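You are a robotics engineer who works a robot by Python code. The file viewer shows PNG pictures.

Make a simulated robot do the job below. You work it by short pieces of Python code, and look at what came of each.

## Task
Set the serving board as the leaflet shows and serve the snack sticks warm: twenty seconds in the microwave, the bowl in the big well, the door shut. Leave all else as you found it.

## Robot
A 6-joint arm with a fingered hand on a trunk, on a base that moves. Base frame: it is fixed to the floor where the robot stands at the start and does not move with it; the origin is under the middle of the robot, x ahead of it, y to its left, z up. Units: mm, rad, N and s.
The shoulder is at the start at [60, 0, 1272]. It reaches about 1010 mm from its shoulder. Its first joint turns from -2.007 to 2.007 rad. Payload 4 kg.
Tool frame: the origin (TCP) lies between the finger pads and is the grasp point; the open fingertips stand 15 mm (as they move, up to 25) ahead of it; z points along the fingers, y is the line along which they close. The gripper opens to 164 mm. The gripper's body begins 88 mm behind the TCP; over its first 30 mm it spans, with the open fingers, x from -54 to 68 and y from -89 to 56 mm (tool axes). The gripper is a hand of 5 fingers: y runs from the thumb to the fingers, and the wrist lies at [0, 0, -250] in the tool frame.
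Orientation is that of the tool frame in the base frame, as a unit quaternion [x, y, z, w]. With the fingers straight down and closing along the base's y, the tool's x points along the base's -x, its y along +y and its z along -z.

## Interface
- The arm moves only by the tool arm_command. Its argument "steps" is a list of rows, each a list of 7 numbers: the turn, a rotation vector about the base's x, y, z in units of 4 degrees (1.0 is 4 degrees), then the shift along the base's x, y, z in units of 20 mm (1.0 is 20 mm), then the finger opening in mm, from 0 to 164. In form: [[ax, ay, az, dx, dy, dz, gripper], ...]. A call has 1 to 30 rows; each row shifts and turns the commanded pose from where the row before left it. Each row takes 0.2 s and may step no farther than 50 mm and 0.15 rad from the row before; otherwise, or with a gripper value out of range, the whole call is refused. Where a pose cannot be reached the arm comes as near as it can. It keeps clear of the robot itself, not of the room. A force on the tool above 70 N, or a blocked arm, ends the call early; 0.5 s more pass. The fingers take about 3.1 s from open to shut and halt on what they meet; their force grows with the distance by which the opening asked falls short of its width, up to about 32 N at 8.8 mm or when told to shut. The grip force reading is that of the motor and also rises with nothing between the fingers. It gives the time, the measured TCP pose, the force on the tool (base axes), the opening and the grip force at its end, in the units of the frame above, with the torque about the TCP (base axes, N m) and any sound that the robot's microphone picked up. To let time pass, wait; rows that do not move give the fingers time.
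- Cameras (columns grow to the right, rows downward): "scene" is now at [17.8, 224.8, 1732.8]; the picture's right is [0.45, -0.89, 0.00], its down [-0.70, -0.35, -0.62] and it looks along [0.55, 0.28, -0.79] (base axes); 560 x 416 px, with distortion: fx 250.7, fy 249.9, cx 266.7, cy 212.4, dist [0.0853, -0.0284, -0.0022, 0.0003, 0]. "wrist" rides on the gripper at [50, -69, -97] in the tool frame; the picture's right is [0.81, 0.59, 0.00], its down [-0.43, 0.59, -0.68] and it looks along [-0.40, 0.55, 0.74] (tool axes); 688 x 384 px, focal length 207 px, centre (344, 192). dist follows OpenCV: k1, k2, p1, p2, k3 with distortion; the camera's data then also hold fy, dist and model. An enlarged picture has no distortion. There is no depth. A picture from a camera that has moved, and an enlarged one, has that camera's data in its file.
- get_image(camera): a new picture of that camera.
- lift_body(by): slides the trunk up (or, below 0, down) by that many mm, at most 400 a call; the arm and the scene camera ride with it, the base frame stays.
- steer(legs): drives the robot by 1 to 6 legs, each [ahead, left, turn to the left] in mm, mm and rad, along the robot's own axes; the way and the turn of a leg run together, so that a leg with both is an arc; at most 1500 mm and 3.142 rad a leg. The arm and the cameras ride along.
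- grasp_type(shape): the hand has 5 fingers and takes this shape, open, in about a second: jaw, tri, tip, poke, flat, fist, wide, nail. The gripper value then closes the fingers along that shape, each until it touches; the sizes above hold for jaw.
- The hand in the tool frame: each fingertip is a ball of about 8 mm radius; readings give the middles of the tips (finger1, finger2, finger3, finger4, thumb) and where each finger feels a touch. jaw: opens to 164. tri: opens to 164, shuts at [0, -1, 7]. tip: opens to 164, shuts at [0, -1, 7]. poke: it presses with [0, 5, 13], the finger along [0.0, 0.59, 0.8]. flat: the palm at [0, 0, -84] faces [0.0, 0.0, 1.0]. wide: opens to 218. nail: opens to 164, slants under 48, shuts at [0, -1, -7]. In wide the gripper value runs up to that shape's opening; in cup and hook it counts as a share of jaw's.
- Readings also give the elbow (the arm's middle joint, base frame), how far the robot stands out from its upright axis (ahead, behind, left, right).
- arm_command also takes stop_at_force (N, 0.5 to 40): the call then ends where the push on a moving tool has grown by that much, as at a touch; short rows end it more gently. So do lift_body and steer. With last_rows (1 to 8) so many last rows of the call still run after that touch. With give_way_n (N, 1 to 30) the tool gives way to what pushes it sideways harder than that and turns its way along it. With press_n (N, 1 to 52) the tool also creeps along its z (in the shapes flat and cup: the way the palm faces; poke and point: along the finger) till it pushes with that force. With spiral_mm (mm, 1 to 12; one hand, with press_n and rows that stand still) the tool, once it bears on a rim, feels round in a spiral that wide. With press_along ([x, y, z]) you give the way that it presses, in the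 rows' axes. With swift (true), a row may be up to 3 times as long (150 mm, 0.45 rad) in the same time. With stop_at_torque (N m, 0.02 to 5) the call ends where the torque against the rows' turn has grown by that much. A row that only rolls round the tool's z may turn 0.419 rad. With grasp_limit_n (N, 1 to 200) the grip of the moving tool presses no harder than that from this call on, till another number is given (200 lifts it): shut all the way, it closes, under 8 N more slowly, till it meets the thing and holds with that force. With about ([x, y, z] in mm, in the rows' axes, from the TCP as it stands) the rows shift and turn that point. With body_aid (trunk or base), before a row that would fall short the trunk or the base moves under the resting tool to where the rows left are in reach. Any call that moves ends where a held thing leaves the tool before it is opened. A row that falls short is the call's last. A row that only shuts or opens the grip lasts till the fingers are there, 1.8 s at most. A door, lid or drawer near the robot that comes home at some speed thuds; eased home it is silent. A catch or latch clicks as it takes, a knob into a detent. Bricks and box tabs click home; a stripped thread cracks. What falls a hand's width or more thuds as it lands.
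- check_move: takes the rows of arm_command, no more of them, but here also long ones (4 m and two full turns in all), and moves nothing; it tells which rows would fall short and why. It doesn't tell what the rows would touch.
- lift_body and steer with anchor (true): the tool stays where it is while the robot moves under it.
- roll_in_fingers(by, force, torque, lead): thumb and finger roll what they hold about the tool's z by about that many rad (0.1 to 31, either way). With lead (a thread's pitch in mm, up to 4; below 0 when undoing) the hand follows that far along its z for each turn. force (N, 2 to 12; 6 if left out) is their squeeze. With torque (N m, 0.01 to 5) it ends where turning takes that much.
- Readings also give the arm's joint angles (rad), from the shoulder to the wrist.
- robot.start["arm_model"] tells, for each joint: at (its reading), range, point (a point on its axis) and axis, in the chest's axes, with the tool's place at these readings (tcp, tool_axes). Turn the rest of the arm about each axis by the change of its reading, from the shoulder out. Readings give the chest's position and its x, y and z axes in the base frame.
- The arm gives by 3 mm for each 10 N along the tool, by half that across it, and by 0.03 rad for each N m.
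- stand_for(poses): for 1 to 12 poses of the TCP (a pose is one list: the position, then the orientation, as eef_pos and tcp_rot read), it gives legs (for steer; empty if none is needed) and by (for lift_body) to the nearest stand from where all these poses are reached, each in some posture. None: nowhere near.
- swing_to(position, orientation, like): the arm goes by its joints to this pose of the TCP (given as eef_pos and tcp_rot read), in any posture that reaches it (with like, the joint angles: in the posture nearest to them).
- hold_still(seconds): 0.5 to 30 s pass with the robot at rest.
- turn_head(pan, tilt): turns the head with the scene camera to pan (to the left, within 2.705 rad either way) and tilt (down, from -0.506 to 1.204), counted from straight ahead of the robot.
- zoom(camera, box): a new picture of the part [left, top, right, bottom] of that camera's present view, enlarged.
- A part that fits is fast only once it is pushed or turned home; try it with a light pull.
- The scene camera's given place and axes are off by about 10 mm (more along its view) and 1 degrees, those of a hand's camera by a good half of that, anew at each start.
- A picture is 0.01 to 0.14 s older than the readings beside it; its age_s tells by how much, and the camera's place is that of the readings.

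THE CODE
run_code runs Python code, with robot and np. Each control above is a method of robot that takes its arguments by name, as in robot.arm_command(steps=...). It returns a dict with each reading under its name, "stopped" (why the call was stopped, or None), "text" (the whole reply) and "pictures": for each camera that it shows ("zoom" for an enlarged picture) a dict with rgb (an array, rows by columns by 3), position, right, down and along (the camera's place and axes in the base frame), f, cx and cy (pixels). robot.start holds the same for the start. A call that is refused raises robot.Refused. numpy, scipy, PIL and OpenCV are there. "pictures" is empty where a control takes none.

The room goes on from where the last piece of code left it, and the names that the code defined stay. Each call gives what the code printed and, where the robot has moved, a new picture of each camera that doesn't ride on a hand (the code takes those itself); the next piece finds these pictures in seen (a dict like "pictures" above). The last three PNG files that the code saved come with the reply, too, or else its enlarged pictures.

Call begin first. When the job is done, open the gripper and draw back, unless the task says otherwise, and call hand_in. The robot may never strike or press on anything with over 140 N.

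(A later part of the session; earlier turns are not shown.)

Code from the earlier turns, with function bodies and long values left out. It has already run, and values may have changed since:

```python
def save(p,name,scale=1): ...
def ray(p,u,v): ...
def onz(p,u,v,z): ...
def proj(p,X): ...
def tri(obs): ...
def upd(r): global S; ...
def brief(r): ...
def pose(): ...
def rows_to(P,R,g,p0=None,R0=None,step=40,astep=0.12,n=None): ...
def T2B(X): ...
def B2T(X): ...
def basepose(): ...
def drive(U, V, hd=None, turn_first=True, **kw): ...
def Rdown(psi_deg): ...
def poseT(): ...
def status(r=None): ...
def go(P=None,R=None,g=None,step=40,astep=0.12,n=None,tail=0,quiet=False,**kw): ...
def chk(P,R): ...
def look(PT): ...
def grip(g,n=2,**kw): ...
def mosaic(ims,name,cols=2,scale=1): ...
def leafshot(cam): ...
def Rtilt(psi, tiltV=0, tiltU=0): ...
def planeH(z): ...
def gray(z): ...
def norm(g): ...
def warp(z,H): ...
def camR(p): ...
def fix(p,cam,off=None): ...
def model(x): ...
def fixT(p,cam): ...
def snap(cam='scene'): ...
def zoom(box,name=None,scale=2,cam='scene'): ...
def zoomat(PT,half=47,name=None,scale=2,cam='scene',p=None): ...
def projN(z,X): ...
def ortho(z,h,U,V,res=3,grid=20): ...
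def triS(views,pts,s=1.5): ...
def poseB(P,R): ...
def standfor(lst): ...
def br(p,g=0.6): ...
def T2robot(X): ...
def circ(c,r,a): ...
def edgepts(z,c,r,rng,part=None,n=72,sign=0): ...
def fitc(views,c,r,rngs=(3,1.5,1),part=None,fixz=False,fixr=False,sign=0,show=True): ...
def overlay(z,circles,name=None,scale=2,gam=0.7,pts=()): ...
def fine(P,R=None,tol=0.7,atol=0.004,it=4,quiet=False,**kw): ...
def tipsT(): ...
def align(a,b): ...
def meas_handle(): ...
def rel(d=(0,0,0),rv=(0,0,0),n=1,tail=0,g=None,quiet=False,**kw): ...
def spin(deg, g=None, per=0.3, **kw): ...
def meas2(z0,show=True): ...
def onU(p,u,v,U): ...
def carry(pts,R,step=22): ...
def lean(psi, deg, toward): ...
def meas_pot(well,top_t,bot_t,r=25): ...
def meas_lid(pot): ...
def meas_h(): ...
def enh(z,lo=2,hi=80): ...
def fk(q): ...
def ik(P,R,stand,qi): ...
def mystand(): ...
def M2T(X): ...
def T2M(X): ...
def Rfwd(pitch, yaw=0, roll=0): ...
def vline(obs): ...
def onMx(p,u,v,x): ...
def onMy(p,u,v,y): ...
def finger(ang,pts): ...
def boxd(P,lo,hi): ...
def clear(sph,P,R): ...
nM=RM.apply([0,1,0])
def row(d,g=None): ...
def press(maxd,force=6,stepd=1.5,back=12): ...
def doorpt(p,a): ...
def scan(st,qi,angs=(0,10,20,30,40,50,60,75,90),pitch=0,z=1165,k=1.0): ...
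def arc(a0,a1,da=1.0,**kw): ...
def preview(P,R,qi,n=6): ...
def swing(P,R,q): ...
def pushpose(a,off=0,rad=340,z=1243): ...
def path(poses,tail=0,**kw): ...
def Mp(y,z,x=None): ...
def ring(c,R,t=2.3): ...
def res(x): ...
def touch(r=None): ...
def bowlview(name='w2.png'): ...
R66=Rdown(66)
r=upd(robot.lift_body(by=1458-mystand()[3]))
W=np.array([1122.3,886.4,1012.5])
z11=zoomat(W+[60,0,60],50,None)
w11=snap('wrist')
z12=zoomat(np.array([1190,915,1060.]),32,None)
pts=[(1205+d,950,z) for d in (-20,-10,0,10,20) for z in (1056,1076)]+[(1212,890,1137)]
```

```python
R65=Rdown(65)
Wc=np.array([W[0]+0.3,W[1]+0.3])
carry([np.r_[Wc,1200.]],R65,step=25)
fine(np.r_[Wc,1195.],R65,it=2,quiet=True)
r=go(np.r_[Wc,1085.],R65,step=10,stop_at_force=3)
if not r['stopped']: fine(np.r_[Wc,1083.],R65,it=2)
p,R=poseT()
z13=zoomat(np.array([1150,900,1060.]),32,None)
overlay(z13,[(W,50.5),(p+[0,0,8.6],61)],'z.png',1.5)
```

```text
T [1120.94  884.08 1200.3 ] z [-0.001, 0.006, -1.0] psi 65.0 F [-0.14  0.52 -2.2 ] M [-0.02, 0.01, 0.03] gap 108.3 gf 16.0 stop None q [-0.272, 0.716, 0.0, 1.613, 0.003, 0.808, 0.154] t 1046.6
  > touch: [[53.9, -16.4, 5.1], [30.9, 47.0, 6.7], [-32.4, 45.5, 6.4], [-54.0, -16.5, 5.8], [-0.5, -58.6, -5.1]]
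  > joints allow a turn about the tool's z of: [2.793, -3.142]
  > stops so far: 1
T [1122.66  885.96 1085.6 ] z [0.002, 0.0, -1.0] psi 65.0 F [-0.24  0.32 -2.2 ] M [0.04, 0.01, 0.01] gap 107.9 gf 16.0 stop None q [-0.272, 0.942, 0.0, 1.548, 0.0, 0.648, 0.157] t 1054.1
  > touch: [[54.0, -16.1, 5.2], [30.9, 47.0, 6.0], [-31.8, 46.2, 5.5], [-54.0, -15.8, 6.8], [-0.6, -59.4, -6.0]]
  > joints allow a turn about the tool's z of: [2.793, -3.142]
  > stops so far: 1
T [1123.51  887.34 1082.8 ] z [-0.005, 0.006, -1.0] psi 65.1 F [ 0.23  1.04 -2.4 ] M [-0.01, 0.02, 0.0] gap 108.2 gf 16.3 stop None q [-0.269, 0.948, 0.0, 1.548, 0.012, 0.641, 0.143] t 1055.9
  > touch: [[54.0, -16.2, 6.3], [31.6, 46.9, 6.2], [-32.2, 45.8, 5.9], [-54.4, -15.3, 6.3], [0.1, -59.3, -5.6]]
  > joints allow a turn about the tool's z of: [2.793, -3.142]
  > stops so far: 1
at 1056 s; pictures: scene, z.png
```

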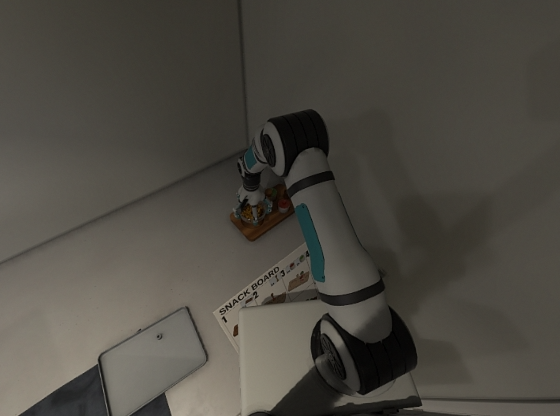

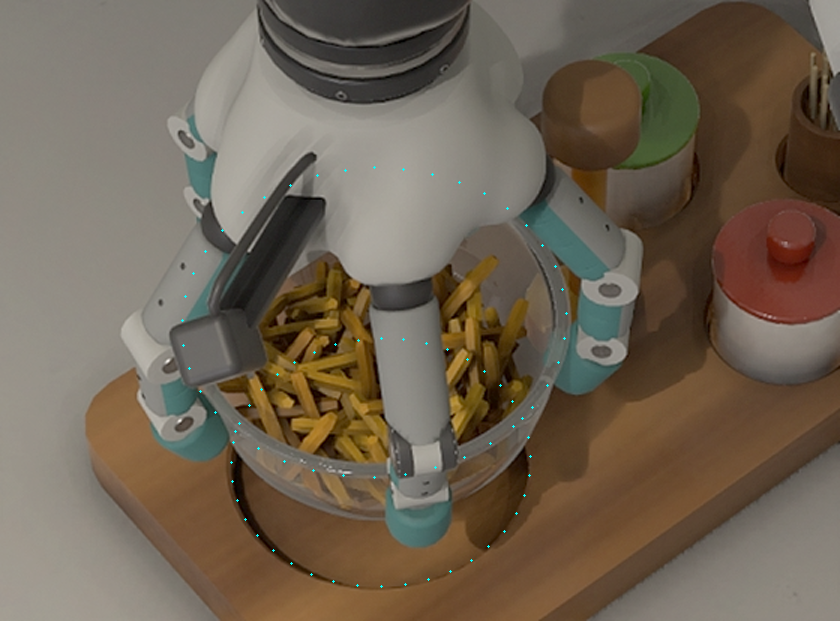

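```python
r=go(np.r_[W[0],W[1],1058.],R65,step=6,stop_at_force=2.5)
if not r['stopped']:
    r=go(np.r_[W[0],W[1],1043.],R65,step=1.5,stop_at_force=2.5)
r=upd(robot.hold_still(seconds=0.6)); status(r)
p,R=poseT()
z13=zoomat(np.array([1150,900,1040.]),32,None)
overlay(z13,[(W,50.5),(p+[0,0,8.6],61)],'z.png',1.5)
```

```text
T [1120.58  886.92 1057.5 ] z [0.002, -0.002, -1.0] psi 65.0 F [-0.3 -0.1 -2.2] M [0.01, 0.02, 0.01] gap 108.1 gf 15.8 stop None q [-0.276, 1.004, 0.0, 1.52, -0.002, 0.618, 0.162] t 1057.4
  > touch: [[54.5, -16.1, 6.5], [31.3, 46.6, 5.7], [-31.8, 45.6, 5.6], [-53.8, -16.0, 6.0], [-0.9, -59.1, -5.2]]
  > joints allow a turn about the tool's z of: [2.793, -3.142]
  > stops so far: 1
T [1123.14  885.82 1048.7 ] z [0.003, -0.006, -1.0] psi 65.0 F [-0.14  0.02 -2.6 ] M [-0.02, -0.07, -0.01] gap 107.8 gf 15.7 stop stopped in row 9: the force on the tool changed by as much as was asked; the commanded pose now lies on the row's line, as far along as the tool got q [-0.274, 1.026, 0.0, 1.508, -0.002, 0.607, 0.161] t 1059.8
  > touch: [[54.0, -15.8, 5.9], [30.5, 46.6, 5.9], [-31.6, 46.2, 6.3], [-53.8, -16.6, 5.8], [-0.3, -59.2, -6.0]]
  > joints allow a turn about the tool's z of: [2.793, -3.142]
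  > stops so far: 1
  > stopped in row 9: the force on the tool changed by as much as was asked; the commanded pose now lies on the row's line, as far along as the tool got
T [1123.06  885.76 1048.7 ] z [0.003, -0.006, -1.0] psi 65.0 F [-1.04 -0.27 -2.7 ] M [-0.01, -0.01, -0.01] gap 108.2 gf 15.7 stop None q [-0.274, 1.026, 0.0, 1.508, -0.002, 0.607, 0.161] t 1060.4
  > mean force: [-0.59, -0.17, -2.32]
  > touch: [[52.8, -15.3, 6.1], [30.9, 47.7, 5.8], [-31.8, 46.9, 6.6], [-53.7, -16.3, 5.3], [-0.7, -59.5, -5.8]]
  > stops so far: 1
at 1060 s; pictures: scene, z.png
```

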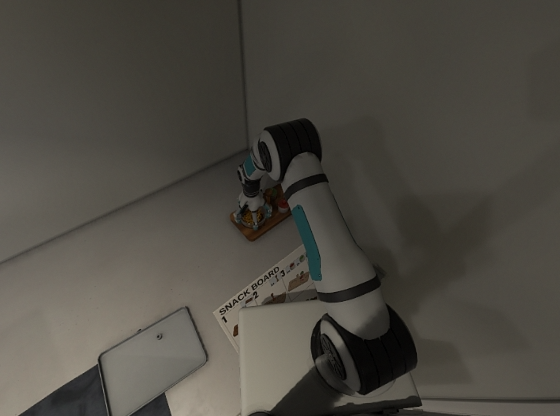

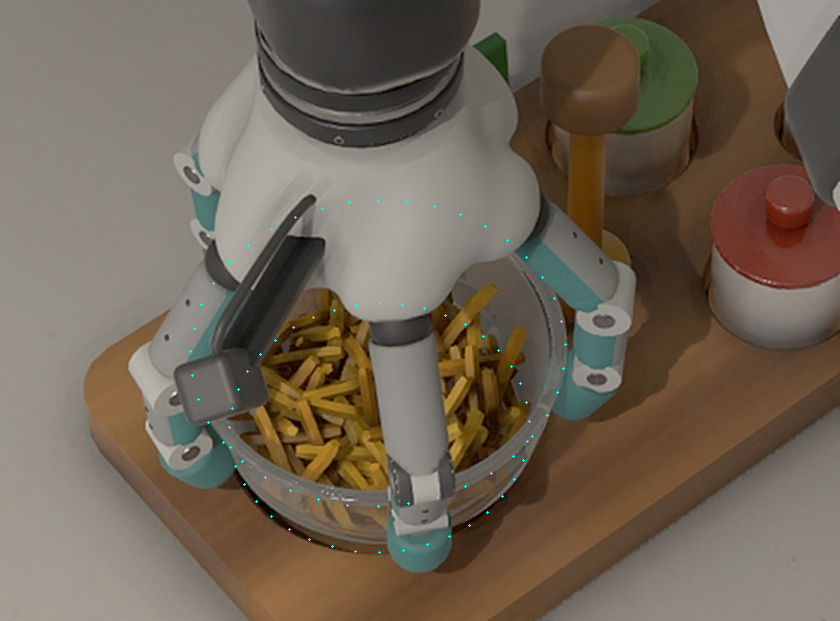

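```python
r=rel((-0.5,0.5,-1.2),n=2,tail=4)
for g in (114,122,136): r=grip(g,n=1)
r=grip(136,n=2); status(r)
p,R=poseT(); print(np.round(np.linalg.norm(tipsT()[:,:2]-W[:2],axis=1),1))
z13=zoomat(np.array([1150,900,1040.]),32,None)
overlay(z13,[(W,50.5),(np.r_[W[:2],1057.3],61)],'z.png',1.5)
```

```text
T [1123.    885.84 1048.6 ] z [0.002, -0.002, -1.0] psi 64.8 F [ 0.08 -0.44 -0.2 ] M [0.04, -0.05, 0.02] gap 107.8 gf 15.7 stop None q [-0.274, 1.026, 0.0, 1.508, -0.003, 0.606, 0.162] t 1062.1
  > mean force: [-0.1, -0.69, -0.31]
  > touch: [[53.7, -15.9, 6.1], [31.5, 46.0, 5.9], [-34.0, 44.8, 6.0], [-54.3, -16.1, 5.7], [-0.8, -58.6, -5.9]]
  > joints allow a turn about the tool's z of: [2.793, -3.142]
  > stops so far: 1
T [1121.5   886.35 1046.9 ] z [0.002, -0.004, -1.0] psi 65.0 F [ 0.37  1.02 -0.3 ] M [0.04, 0.0, 0.0] gap 135.5 gf 0.1 stop None q [-0.274, 1.028, 0.0, 1.506, -0.002, 0.607, 0.161] t 1065.7
  > mean force: [-0.01, 0.29, 0.06]
  > joints allow a turn about the tool's z of: [2.793, -3.142]
  > stops so far: 1
[77.  76.1 74.8 76.  75.8]
at 1066 s; pictures: scene, z.png
```

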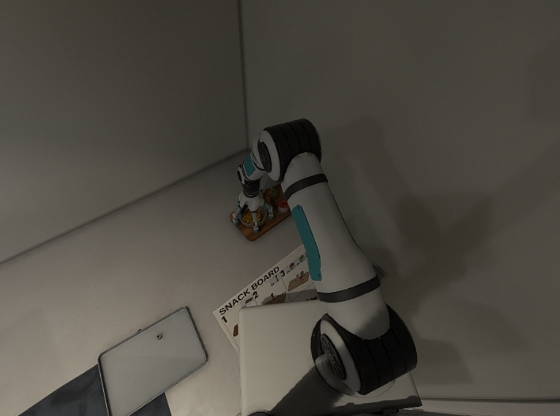

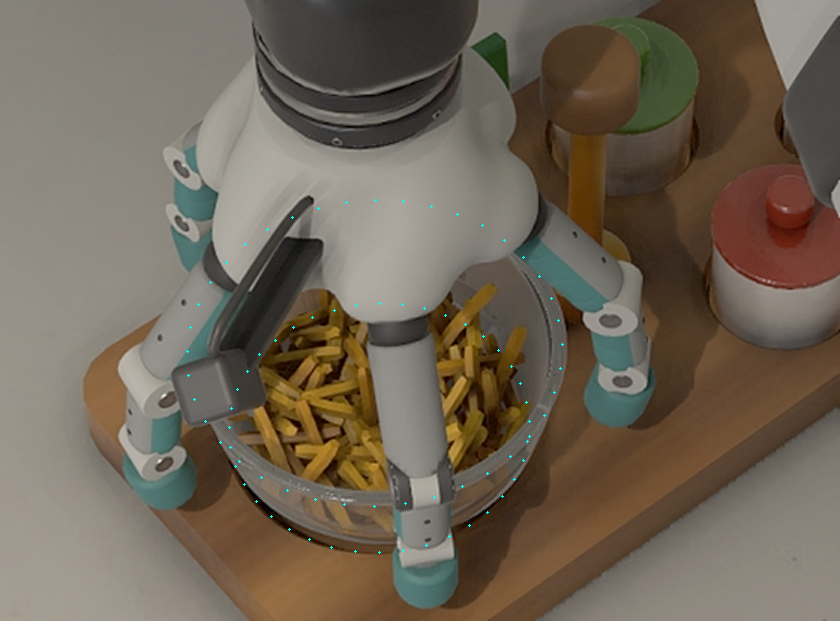

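```python
r=go(np.r_[W[0],W[1],1085.],R65,step=8,stop_at_force=2.5)
if not r['stopped']:
    r=go(np.r_[W[0],W[1],1190.],R65,step=20)
    w14=zoomat(np.array([1200,900,1040.]),170,'w.png',1.5,'wrist')
    go([1020,880,1400],R65,step=40)
    z14=zoomat(np.array([1205,895,1040.]),44,'z.png',1.7)
```

```text
T [1120.65  887.84 1084.7 ] z [-0.004, 0.002, -1.0] psi 65.1 F [ 0.74  0.17 -0.6 ] M [0.01, -0.01, 0.02] gap 135.5 gf 0.0 stop None q [-0.271, 0.948, 0.0, 1.545, 0.01, 0.648, 0.148] t 1067.6
  > joints allow a turn about the tool's z of: [2.793, -3.142]
  > stops so far: 1
T [1124.5   883.47 1189.8 ] z [-0.005, 0.006, -1.0] psi 64.4 F [-0.69 -0.75 -0.3 ] M [0.01, 0.01, -0.03] gap 135.5 gf 0.0 stop None q [-0.265, 0.735, 0.0, 1.609, 0.007, 0.794, 0.154] t 1069.3
  > joints allow a turn about the tool's z of: [2.793, -3.142]
  > stops so far: 1
T [1019.63  882.24 1401.1 ] z [0.002, -0.004, -1.0] psi 65.1 F [-0.09  1.3   0.3 ] M [-0.03, 0.04, 0.01] gap 135.5 gf 0.0 stop None q [-0.447, 0.398, 0.0, 1.566, -0.003, 1.178, 0.333] t 1071.6
  > joints allow a turn about the tool's z of: [2.618, -3.316]
  > stops so far: 1
at 1072 s; pictures: scene, w.png, z.png
```

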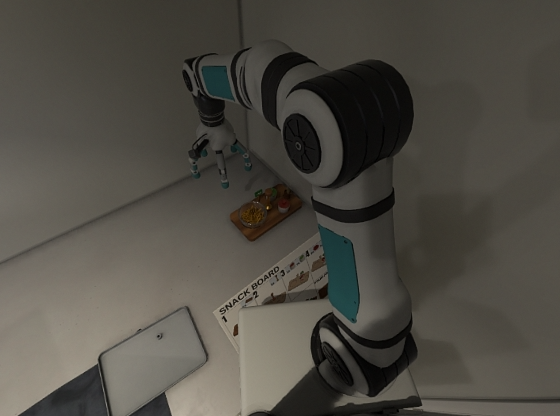

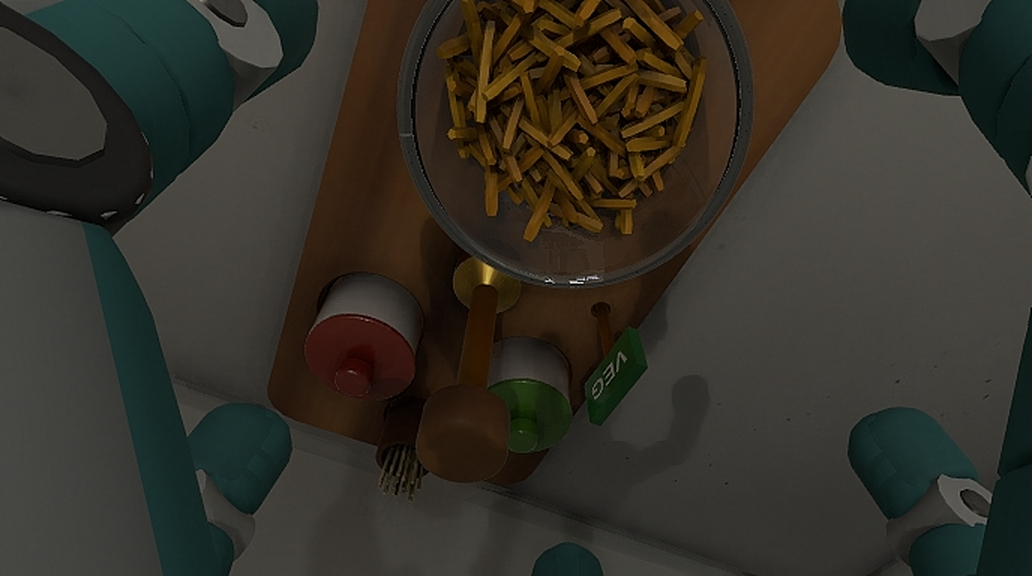

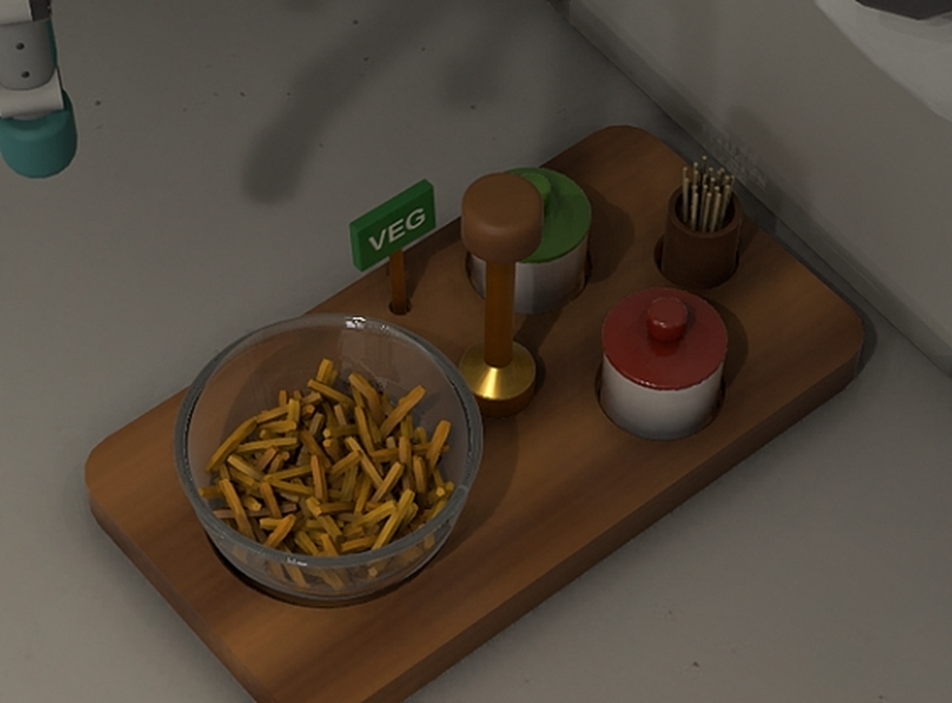

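```python
drive(926,90,None)
look([-200,500,1100])
drive(-250,-220,None); status()
look([-280,420,1200])
def shutpose(a,off=0,x=290,z=1235,pitch=45,k=1.0):
    return doorpt([x,-18-off,z],a),Rfwd(pitch,-a*k,0)
U,V,hd,cz=mystand()
for c in (1460,1300):
    q=[-0.9,0.3,0,1.7,0,1,1]
    for a in [103,93,75,60,45,30,15,0]:
        P,R=shutpose(a); q,e,_=ik(P,R,(U,V,hd,c),q); print(c,a,P,q,round(e,1))
zF=zoomat(np.array([-250,420,1200.]),110,'z.png',1.5)
```

```text
base [925.22  90.2   -0.55] None
base [-250.88 -206.86   -0.54] None
T [-165.46  403.39 1401.6 ] z [0.004, -0.002, -1.0] psi 65.4 F [ 0.22 -0.46  0.2 ] M [0.0, 0.03, -0.03] gap 135.5 gf 0.1 stop None q [-0.447, 0.398, 0.0, 1.564, -0.003, 1.178, 0.332] t 1083.7
  > stops so far: 1
1460 103 [-488.32  312.38 1235.  ] [-1.26  0.89  0.    1.4  -0.47  1.41  2.65] 38.3
1460 93 [-440.2   298.37 1235.  ] [-1.26  0.84  0.    1.51 -0.57  1.41  2.56] 0.0
1460 75 [-350.32  294.86 1235.  ] [-1.19  0.62  0.    1.92 -0.85  1.1   2.5 ] 0.0
1460 60 [-277.58  313.36 1235.  ] [-1.05  0.5   0.    2.15 -1.19  0.86  2.48] 0.0
1460 45 [-212.1   350.06 1235.  ] [-0.83  0.45  0.    2.26 -1.64  0.65  2.51] 0.0
1460 30 [-158.36  402.44 1235.  ] [-0.59  0.46  0.    2.23 -2.18  0.44  2.61] 0.0
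1460 15 [-120.01  466.96 1235.  ] [-0.42  0.55  0.    2.06 -2.86  0.26  2.93] 4.1
1460 0 [ -99.66  539.2  1235.  ] [-0.39  0.69  0.    1.75 -2.86  0.01  2.71] 49.0
1300 103 [-488.32  312.38 1235.  ] [-1.25  0.55  0.    1.57 -0.49  1.41  2.57] 91.5
1300 93 [-440.2   298.37 1235.  ] [-1.25  0.48  0.    1.67 -0.59  1.41  2.45] 53.6
1300 75 [-350.32  294.86 1235.  ] [-1.19  0.33  0.    1.88 -0.76  1.33  2.25] 0.0
1300 60 [-277.58  313.36 1235.  ] [-1.05  0.16  0.    2.12 -0.95  1.05  2.07] 0.0
1300 45 [-212.1   350.06 1235.  ] [-0.83  0.07  0.    2.23 -1.13  0.73  1.86] 0.0
1300 30 [-158.36  402.44 1235.  ] [-0.59  0.1   0.    2.19 -1.22  0.38  1.57] 0.0
1300 15 [-120.01  466.96 1235.  ] [-0.41  0.23  0.    2.03 -0.45  0.12  0.49] 0.0
1300 0 [ -99.66  539.2  1235.  ] [-0.3   0.42  0.    1.75  0.79  0.29 -0.98] 0.0
at 1086 s; pictures: scene, z.png
```

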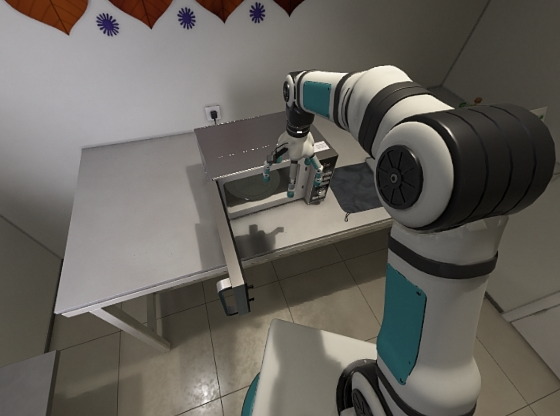

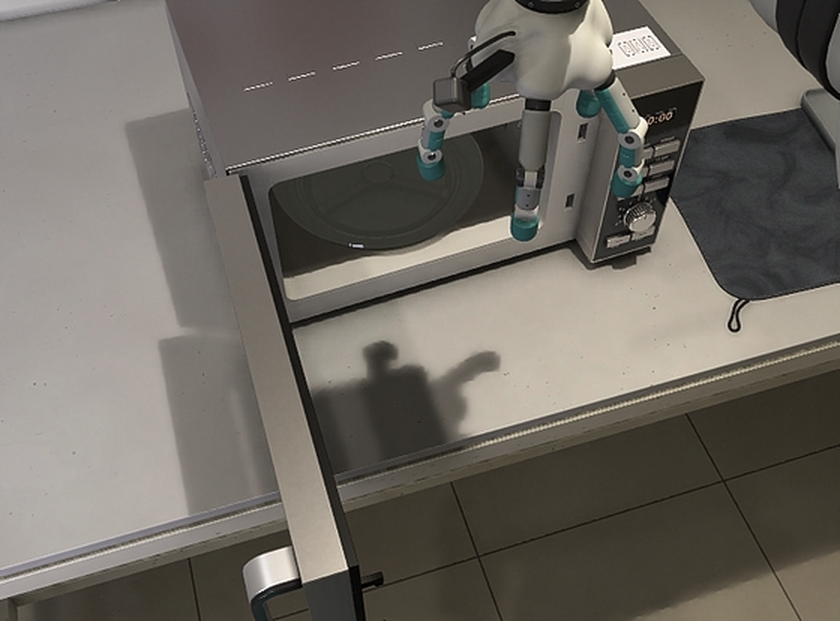

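```python
for uv in [(348,566),(304,581),(240,175),(206,179)]: print(T2M(onz(zF,uv[0]/1.5,uv[1]/1.5,1272)))
def shut(a,extra=0):
    s=min(max(a,0)/93,1.1)
    return shutpose(a,off=9*s+extra,z=1235+15*s,pitch=48+24*s,k=0.9)
for c in (1270,):
    q=[-0.9,0.3,0,1.7,0,1,1]
    P,R=shut(102); print(ik(P+[0,0,80],R,(U,V,hd,c),q)[:2])
    for a in [102,93,75,60,45,30,15,0]:
        P,R=shut(a); q,e,_=ik(P,R,(U,V,hd,c),q); print(c,a,P,q,round(e,1))
```

```text
[ -14.16 -373.53 1272.  ]
[ -46.54 -372.84 1272.  ]
[  10.8    31.74 1272.  ]
[ -20.74   37.88 1272.  ]
(array([-1.17,  0.29,  0.  ,  1.48, -0.23,  1.41,  2.2 ]), 41.08194317865933)
1270 102 [-493.37  312.14 1251.45] [-1.17  0.42  0.    1.46 -0.23  1.41  2.23] 3.7
1270 93 [-449.2   298.37 1250.  ] [-1.15  0.32  0.    1.62 -0.29  1.36  2.09] 0.0
1270 75 [-357.22  292.62 1247.1 ] [-1.05  0.13  0.    1.88 -0.43  1.19  1.8 ] 0.0
1270 60 [-282.45  310.2  1244.68] [-0.9   0.03  0.    2.03 -0.53  1.    1.52] 0.0
1270 45 [-215.02  346.82 1242.26] [-0.72  0.    0.    2.09 -0.57  0.77  1.19] 0.0
1270 30 [-159.68  399.86 1239.84] [-0.54  0.06  0.    2.04 -0.47  0.52  0.76] 0.0
1270 15 [-120.31  465.54 1237.42] [-0.39  0.2   0.    1.91 -0.06  0.37  0.08] 0.0
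1270 0 [ -99.66  539.2  1235.  ] [-0.31  0.4   0.    1.68  0.51  0.4  -0.69] 0.0
at 1086 s; pictures: none, as the robot has not moved
```

```python
P,R=shut(103)
go([-330,330,1390],Rfwd(80,-60,0),g=0,quiet=True,grasp_limit_n=20)
go(P+[0,0,100],R,g=0)
r=upd(robot.lift_body(by=-80)); status(r); print(mystand())
r=go(P,R,step=8,stop_at_force=4)
zG=zoomat(P+[40,0,30],70,'z.png',1.5)
```

```text
T [-495.9   316.41 1349.3 ] z [0.27, -0.001, -0.963] psi -0.1 F [-0.02 -0.14  0.2 ] M [0.01, -0.0, 0.02] gap 16.9 gf 0.1 stop None q [-1.169, 0.51, 0.0, 1.553, -0.23, 1.246, 2.288] t 1090.2
  > joints allow a turn about the tool's z of: [0.698, -5.236]
  > stops so far: 1
T [-496.6   316.01 1271.1 ] z [0.267, 0.001, -0.964] psi -0.1 F [0.22 0.04 0.2 ] M [-0.03, 0.02, 0.0] gap 0.1 gf 20.0 stop None q [-1.171, 0.51, 0.0, 1.553, -0.23, 1.246, 2.288] t 1091.8
  > stops so far: 1
(np.float64(-250.73890655982748), np.float64(-206.88501815545297), -0.5437963267948964, 1380.5)
T [-497.35  312.48 1250.2 ] z [0.268, -0.0, -0.964] psi 0.6 F [ 0.53 -0.72  0.2 ] M [-0.01, 0.02, 0.01] gap 0.1 gf 20.5 stop None q [-1.175, 0.527, 0.0, 1.578, -0.234, 1.206, 2.295] t 1093.9
  > joints allow a turn about the tool's z of: [0.698, -5.236]
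  > stops so far: 1
at 1094 s; pictures: scene, z.png
```

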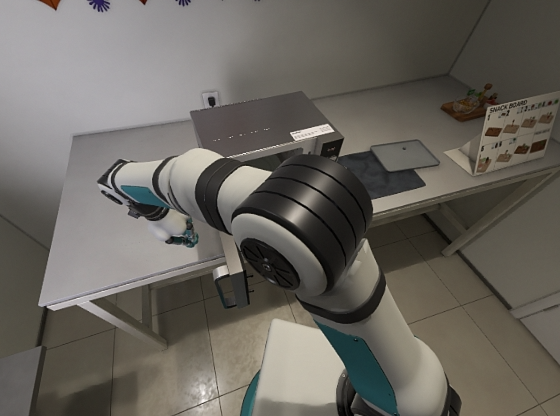

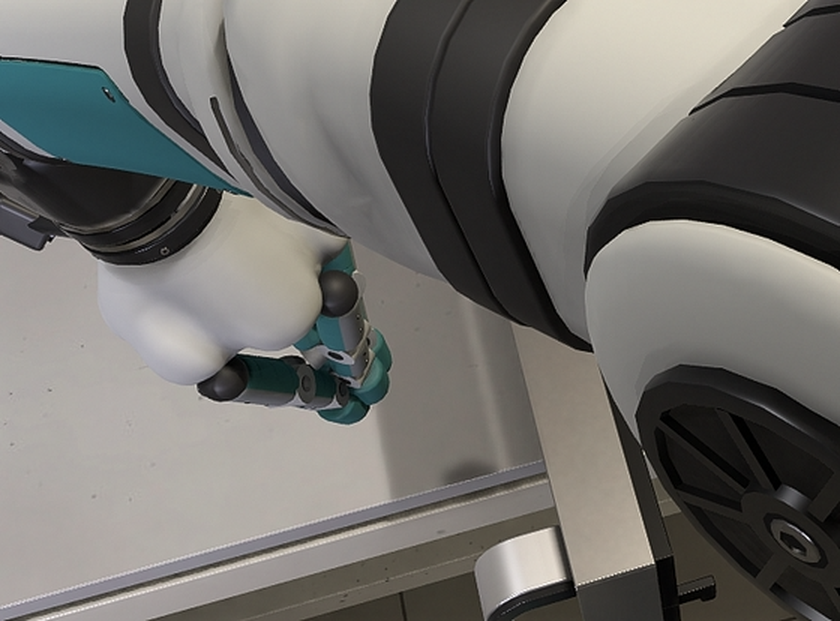

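```python
r=path([shut(a) for a in np.arange(100,87,-3)],stop_at_force=8)
if not r['stopped']:
    r=path([shut(a) for a in np.arange(86,44,-2)],tail=1)
zG=zoomat(np.array([-230,420,1230.]),90,'z.png',1.5)
```

```text
T [-424.4   294.49 1250.7 ] z [0.319, 0.075, -0.945] psi 13.7 F [-0.24  0.32  0.  ] M [0.0, 0.01, -0.01] gap 0.1 gf 20.6 stop None q [-1.126, 0.374, 0.0, 1.833, -0.36, 1.077, 2.105] t 1097.6
  > joints allow a turn about the tool's z of: [0.873, -5.061]
  > stops so far: 1
T [-218.41  343.29 1241.6 ] z [0.31, 0.394, -0.865] psi 51.5 F [ 0.6 -0.3  0.6] M [0.04, -0.01, 0.01] gap 0.1 gf 20.1 stop None q [-0.726, 0.168, 0.0, 2.201, -0.803, 0.548, 1.503] t 1102.5
  > joints allow a turn about the tool's z of: [1.396, -4.538]
  > stops so far: 1
at 1102 s; pictures: scene, z.png
```

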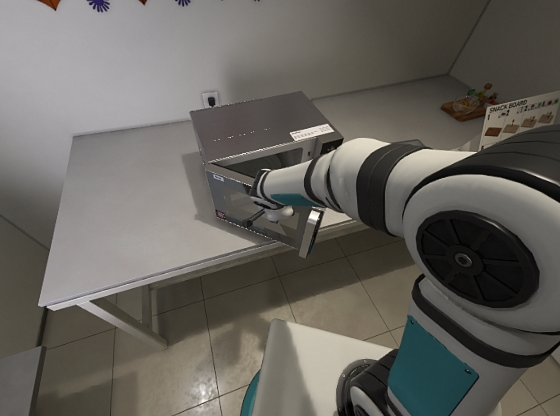

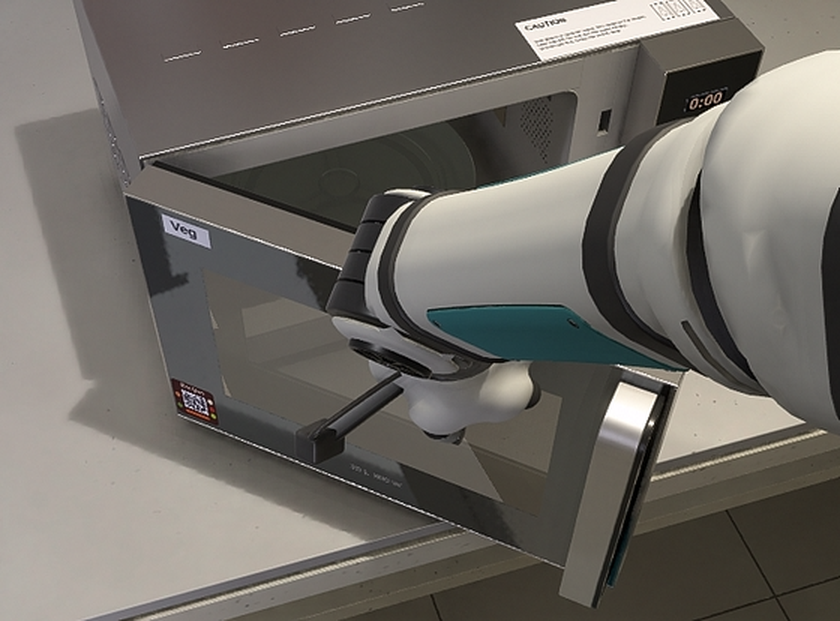

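```python
r=upd(robot.lift_body(by=-170,anchor=True)); print(mystand())
r=path([shut(a) for a in np.arange(44,9,-2)],tail=1)
r=path([shut(a) for a in np.arange(9,-1.6,-0.75)],stop_at_force=14)
print(T2M(poseT()[0]))
look([-100,540,1180])
zG=zoomat(np.array([-80,560,1200.]),70,'z.png',1.5)
```

```text
(np.float64(-250.73890655982748), np.float64(-206.88501815545297), -0.5437963267948964, 1209.6)
T [-111.45  491.87 1236.9 ] z [0.066, 0.633, -0.771] psi 84.4 F [0.25 0.68 0.6 ] M [0.02, 0.03, -0.01] gap 0.1 gf 19.4 stop None q [-0.356, 0.204, 0.0, 1.759, 0.12, 0.494, -0.175] t 1110.0
  > joints allow a turn about the tool's z of: [3.142, -2.793]
  > stops so far: 1
T [ -99.1   536.42 1234.5 ] z [-0.044, 0.66, -0.75] psi 93.3 F [ 0.95 -6.01  1.1 ] M [0.02, -0.04, 0.03] gap 0.1 gf 20.4 stop stopped in row 15: the force on the tool changed by as much as was asked; the commanded pose now lies on the row's line, as far along as the tool got q [-0.298, 0.333, 0.0, 1.602, 0.408, 0.543, -0.586] t 1113.7
  > joints allow a turn about the tool's z of: [3.491, -2.443]
  > heard: click
  > stops so far: 1
  > stopped in row 15: the force on the tool changed by as much as was asked; the commanded pose now lies on the row's line, as far along as the tool got
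[ 290.41  -20.81 1234.5 ]
at 1115 s; pictures: scene, z.png
```

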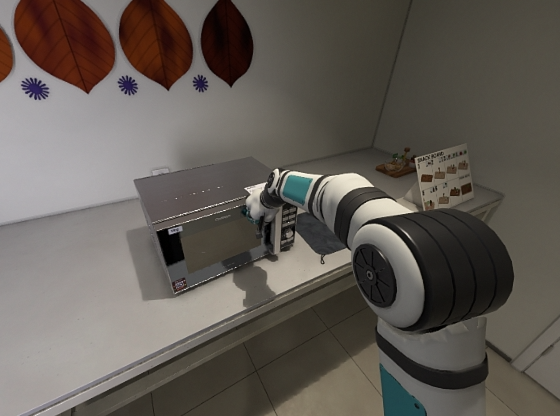

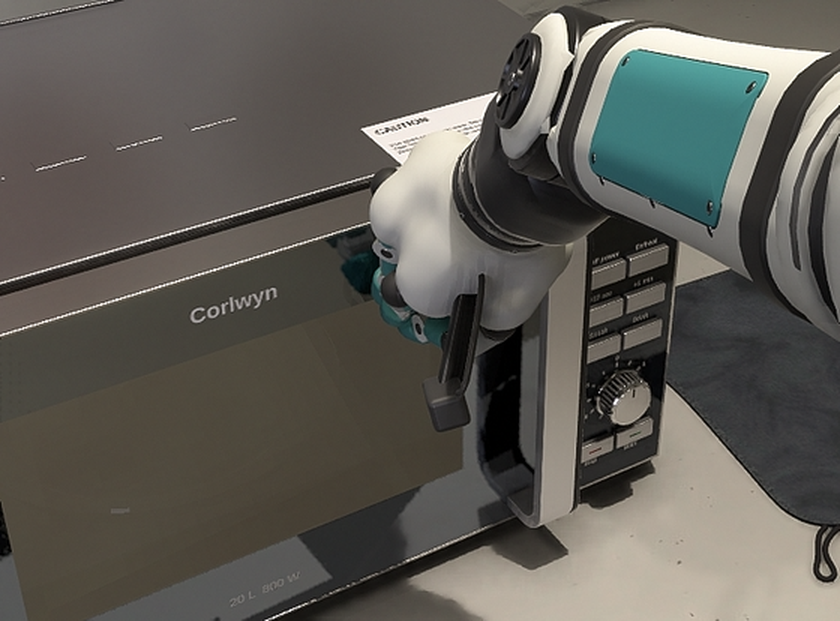

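```python
p,R=poseT()
go(p-nM*60+[0,0,20],R,step=20,quiet=True)
go([60,250,1250],Rdown(80),g=0,quiet=True)
r=grip(164,n=2); status(r)
look([-140,540,1150])
zH=zoomat(np.array([-140,560,1140.]),95,None)
pts=[M2T(np.array(q,float)) for q in [(0,0,1272),(410,0,1272),(504,0,1272),(0,0,1006),(373,-44,1100),(401.5,-44,1100),(459.7,-21,1083)]]
overlay(zH,[],'z.png',1.6,0.9,pts)
zI=zoomat(M2T(np.array([420,0,1230.])),28,'z2.png',1.3)
look([650,700,1000])
zJ=zoomat(np.array([750,750,1030.]),130,'z3.png',1.6)
```

```text
T [  59.28  250.86 1249.  ] z [0.007, -0.003, -1.0] psi 80.0 F [-0.68 -0.25  0.4 ] M [-0.02, -0.0, -0.02] gap 162.9 gf 0.2 stop None q [0.054, 0.152, 0.0, 1.648, -0.007, 1.34, -0.426] t 1120.4
  > mean force: [0.01, -0.01, 0.11]
  > joints allow a turn about the tool's z of: [3.316, -2.443]
  > stops so far: 1
at 1123 s; pictures: scene, z.png, z2.png, z3.png
```

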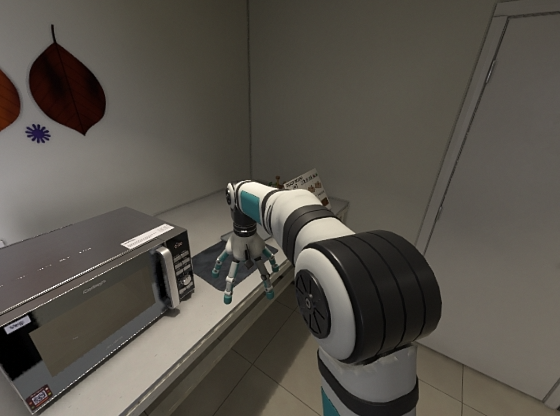

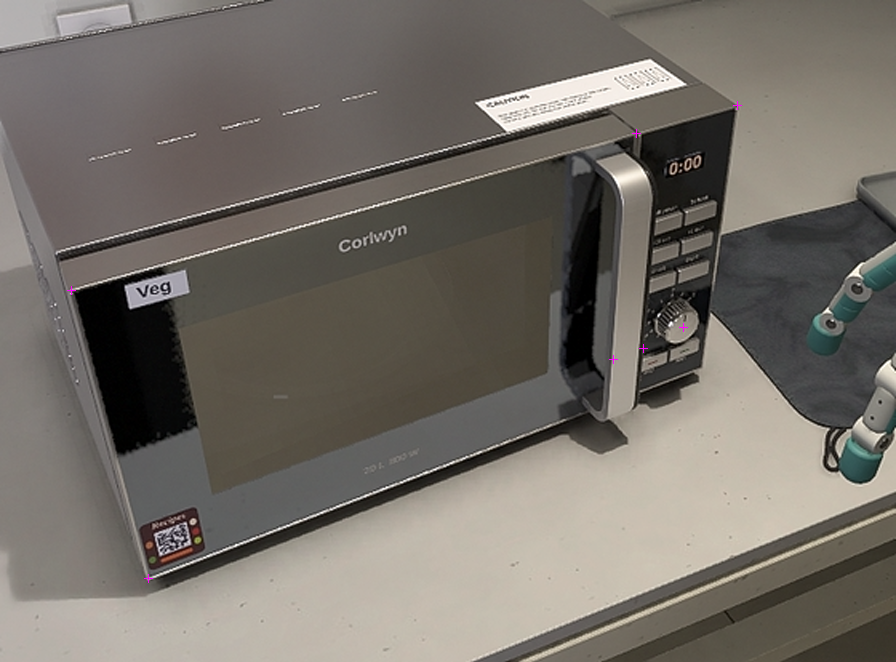

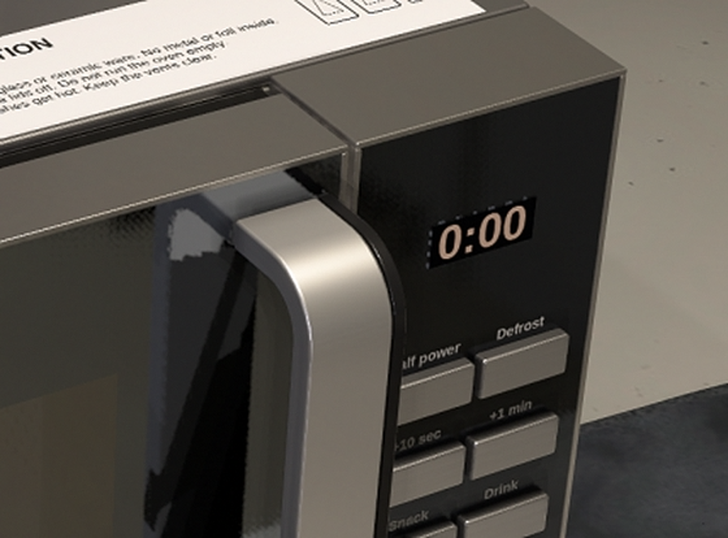

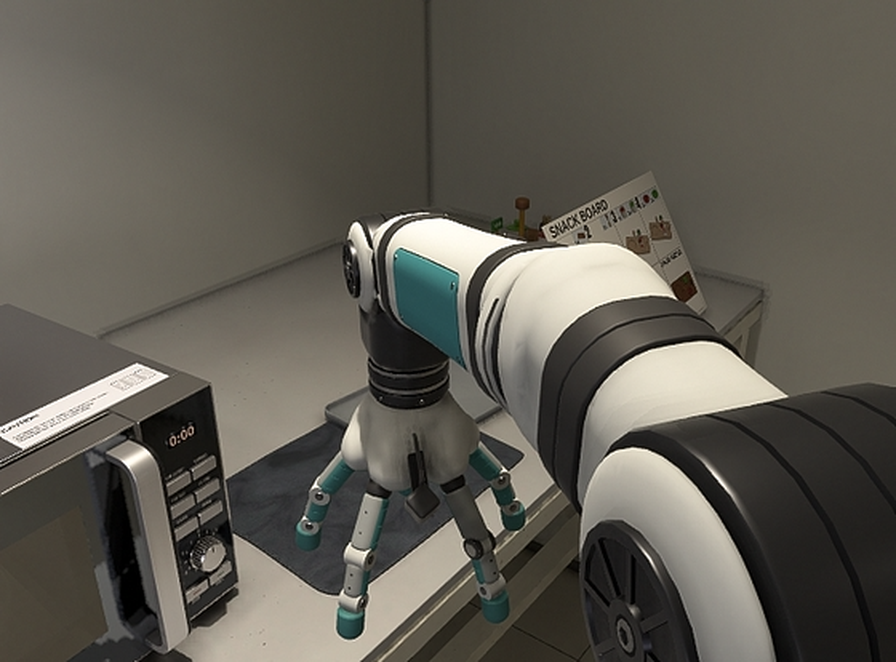

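```python
go([220,-60,1200],Rdown(30))
r=upd(robot.lift_body(by=200)); status(r)
look([650,750,1000])
zJ=zoomat(np.array([700,750,1030.]),120,'z3.png',1.6)
zK=zoomat(np.array([1200,890,1050.]),28,'z.png',1.4)
```

```text
T [ 217.85  -61.04 1199.9 ] z [-0.003, 0.007, -1.0] psi 30.0 F [ 0.72  0.03 -0.4 ] M [-0.02, -0.01, -0.01] gap 162.9 gf 0.1 stop None q [0.813, 0.056, 0.0, 1.885, 0.009, 1.201, -0.318] t 1125.1
  > joints allow a turn about the tool's z of: [3.316, -2.618]
  > stops so far: 1
T [ 218.7   -61.52 1400.8 ] z [0.003, 0.004, -1.0] psi 30.1 F [-0.7   0.61 -0.2 ] M [0.01, -0.0, -0.01] gap 162.9 gf 0.1 stop None q [0.812, 0.052, 0.0, 1.885, 0.003, 1.201, -0.312] t 1128.0
  > stops so far: 1
at 1129 s; pictures: scene, z3.png, z.png
```

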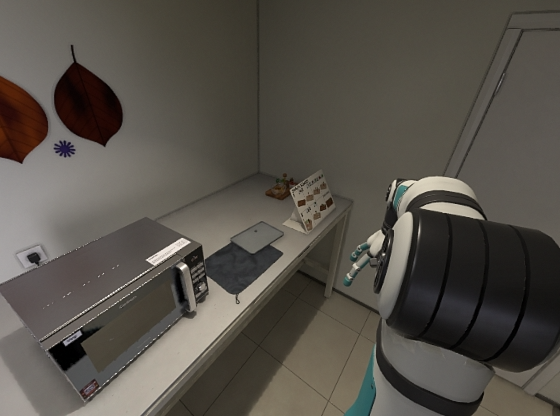

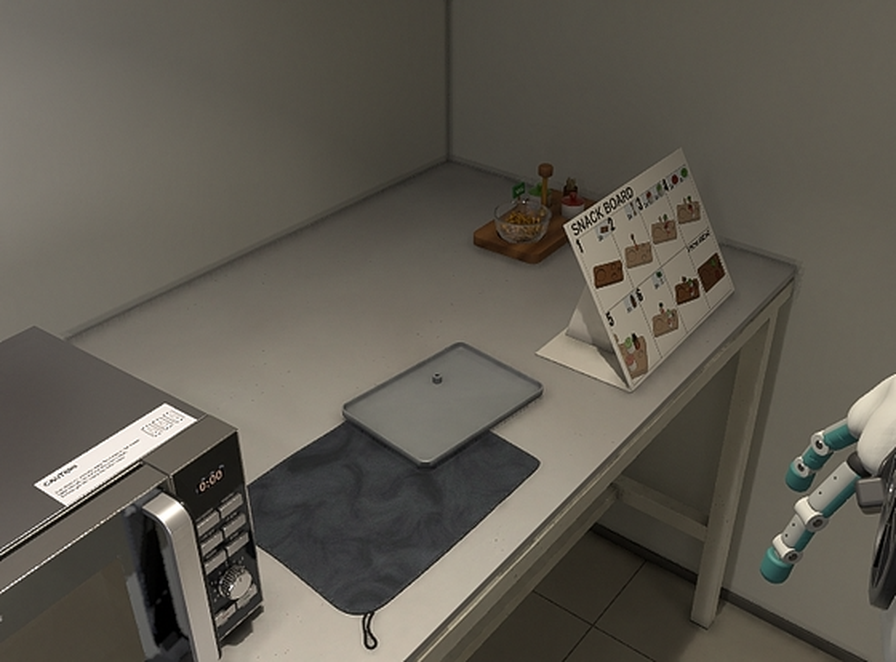

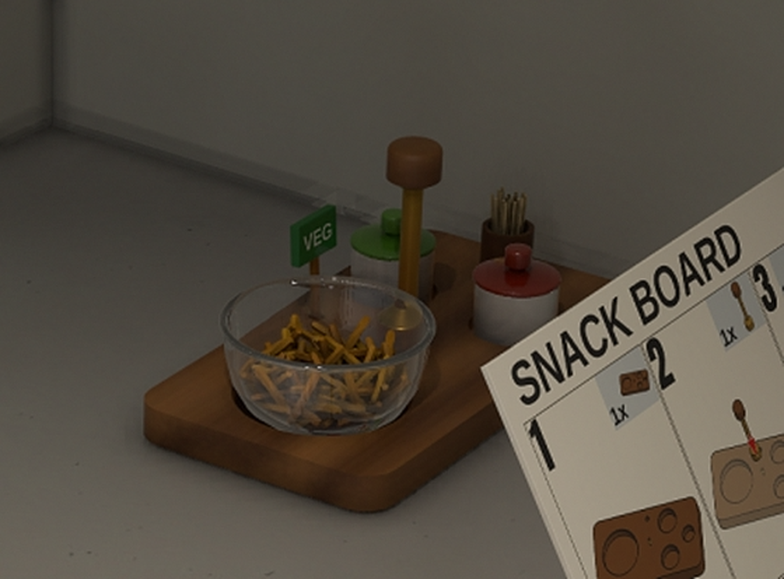

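Request:
hand_in()

```text
Handed in.
```

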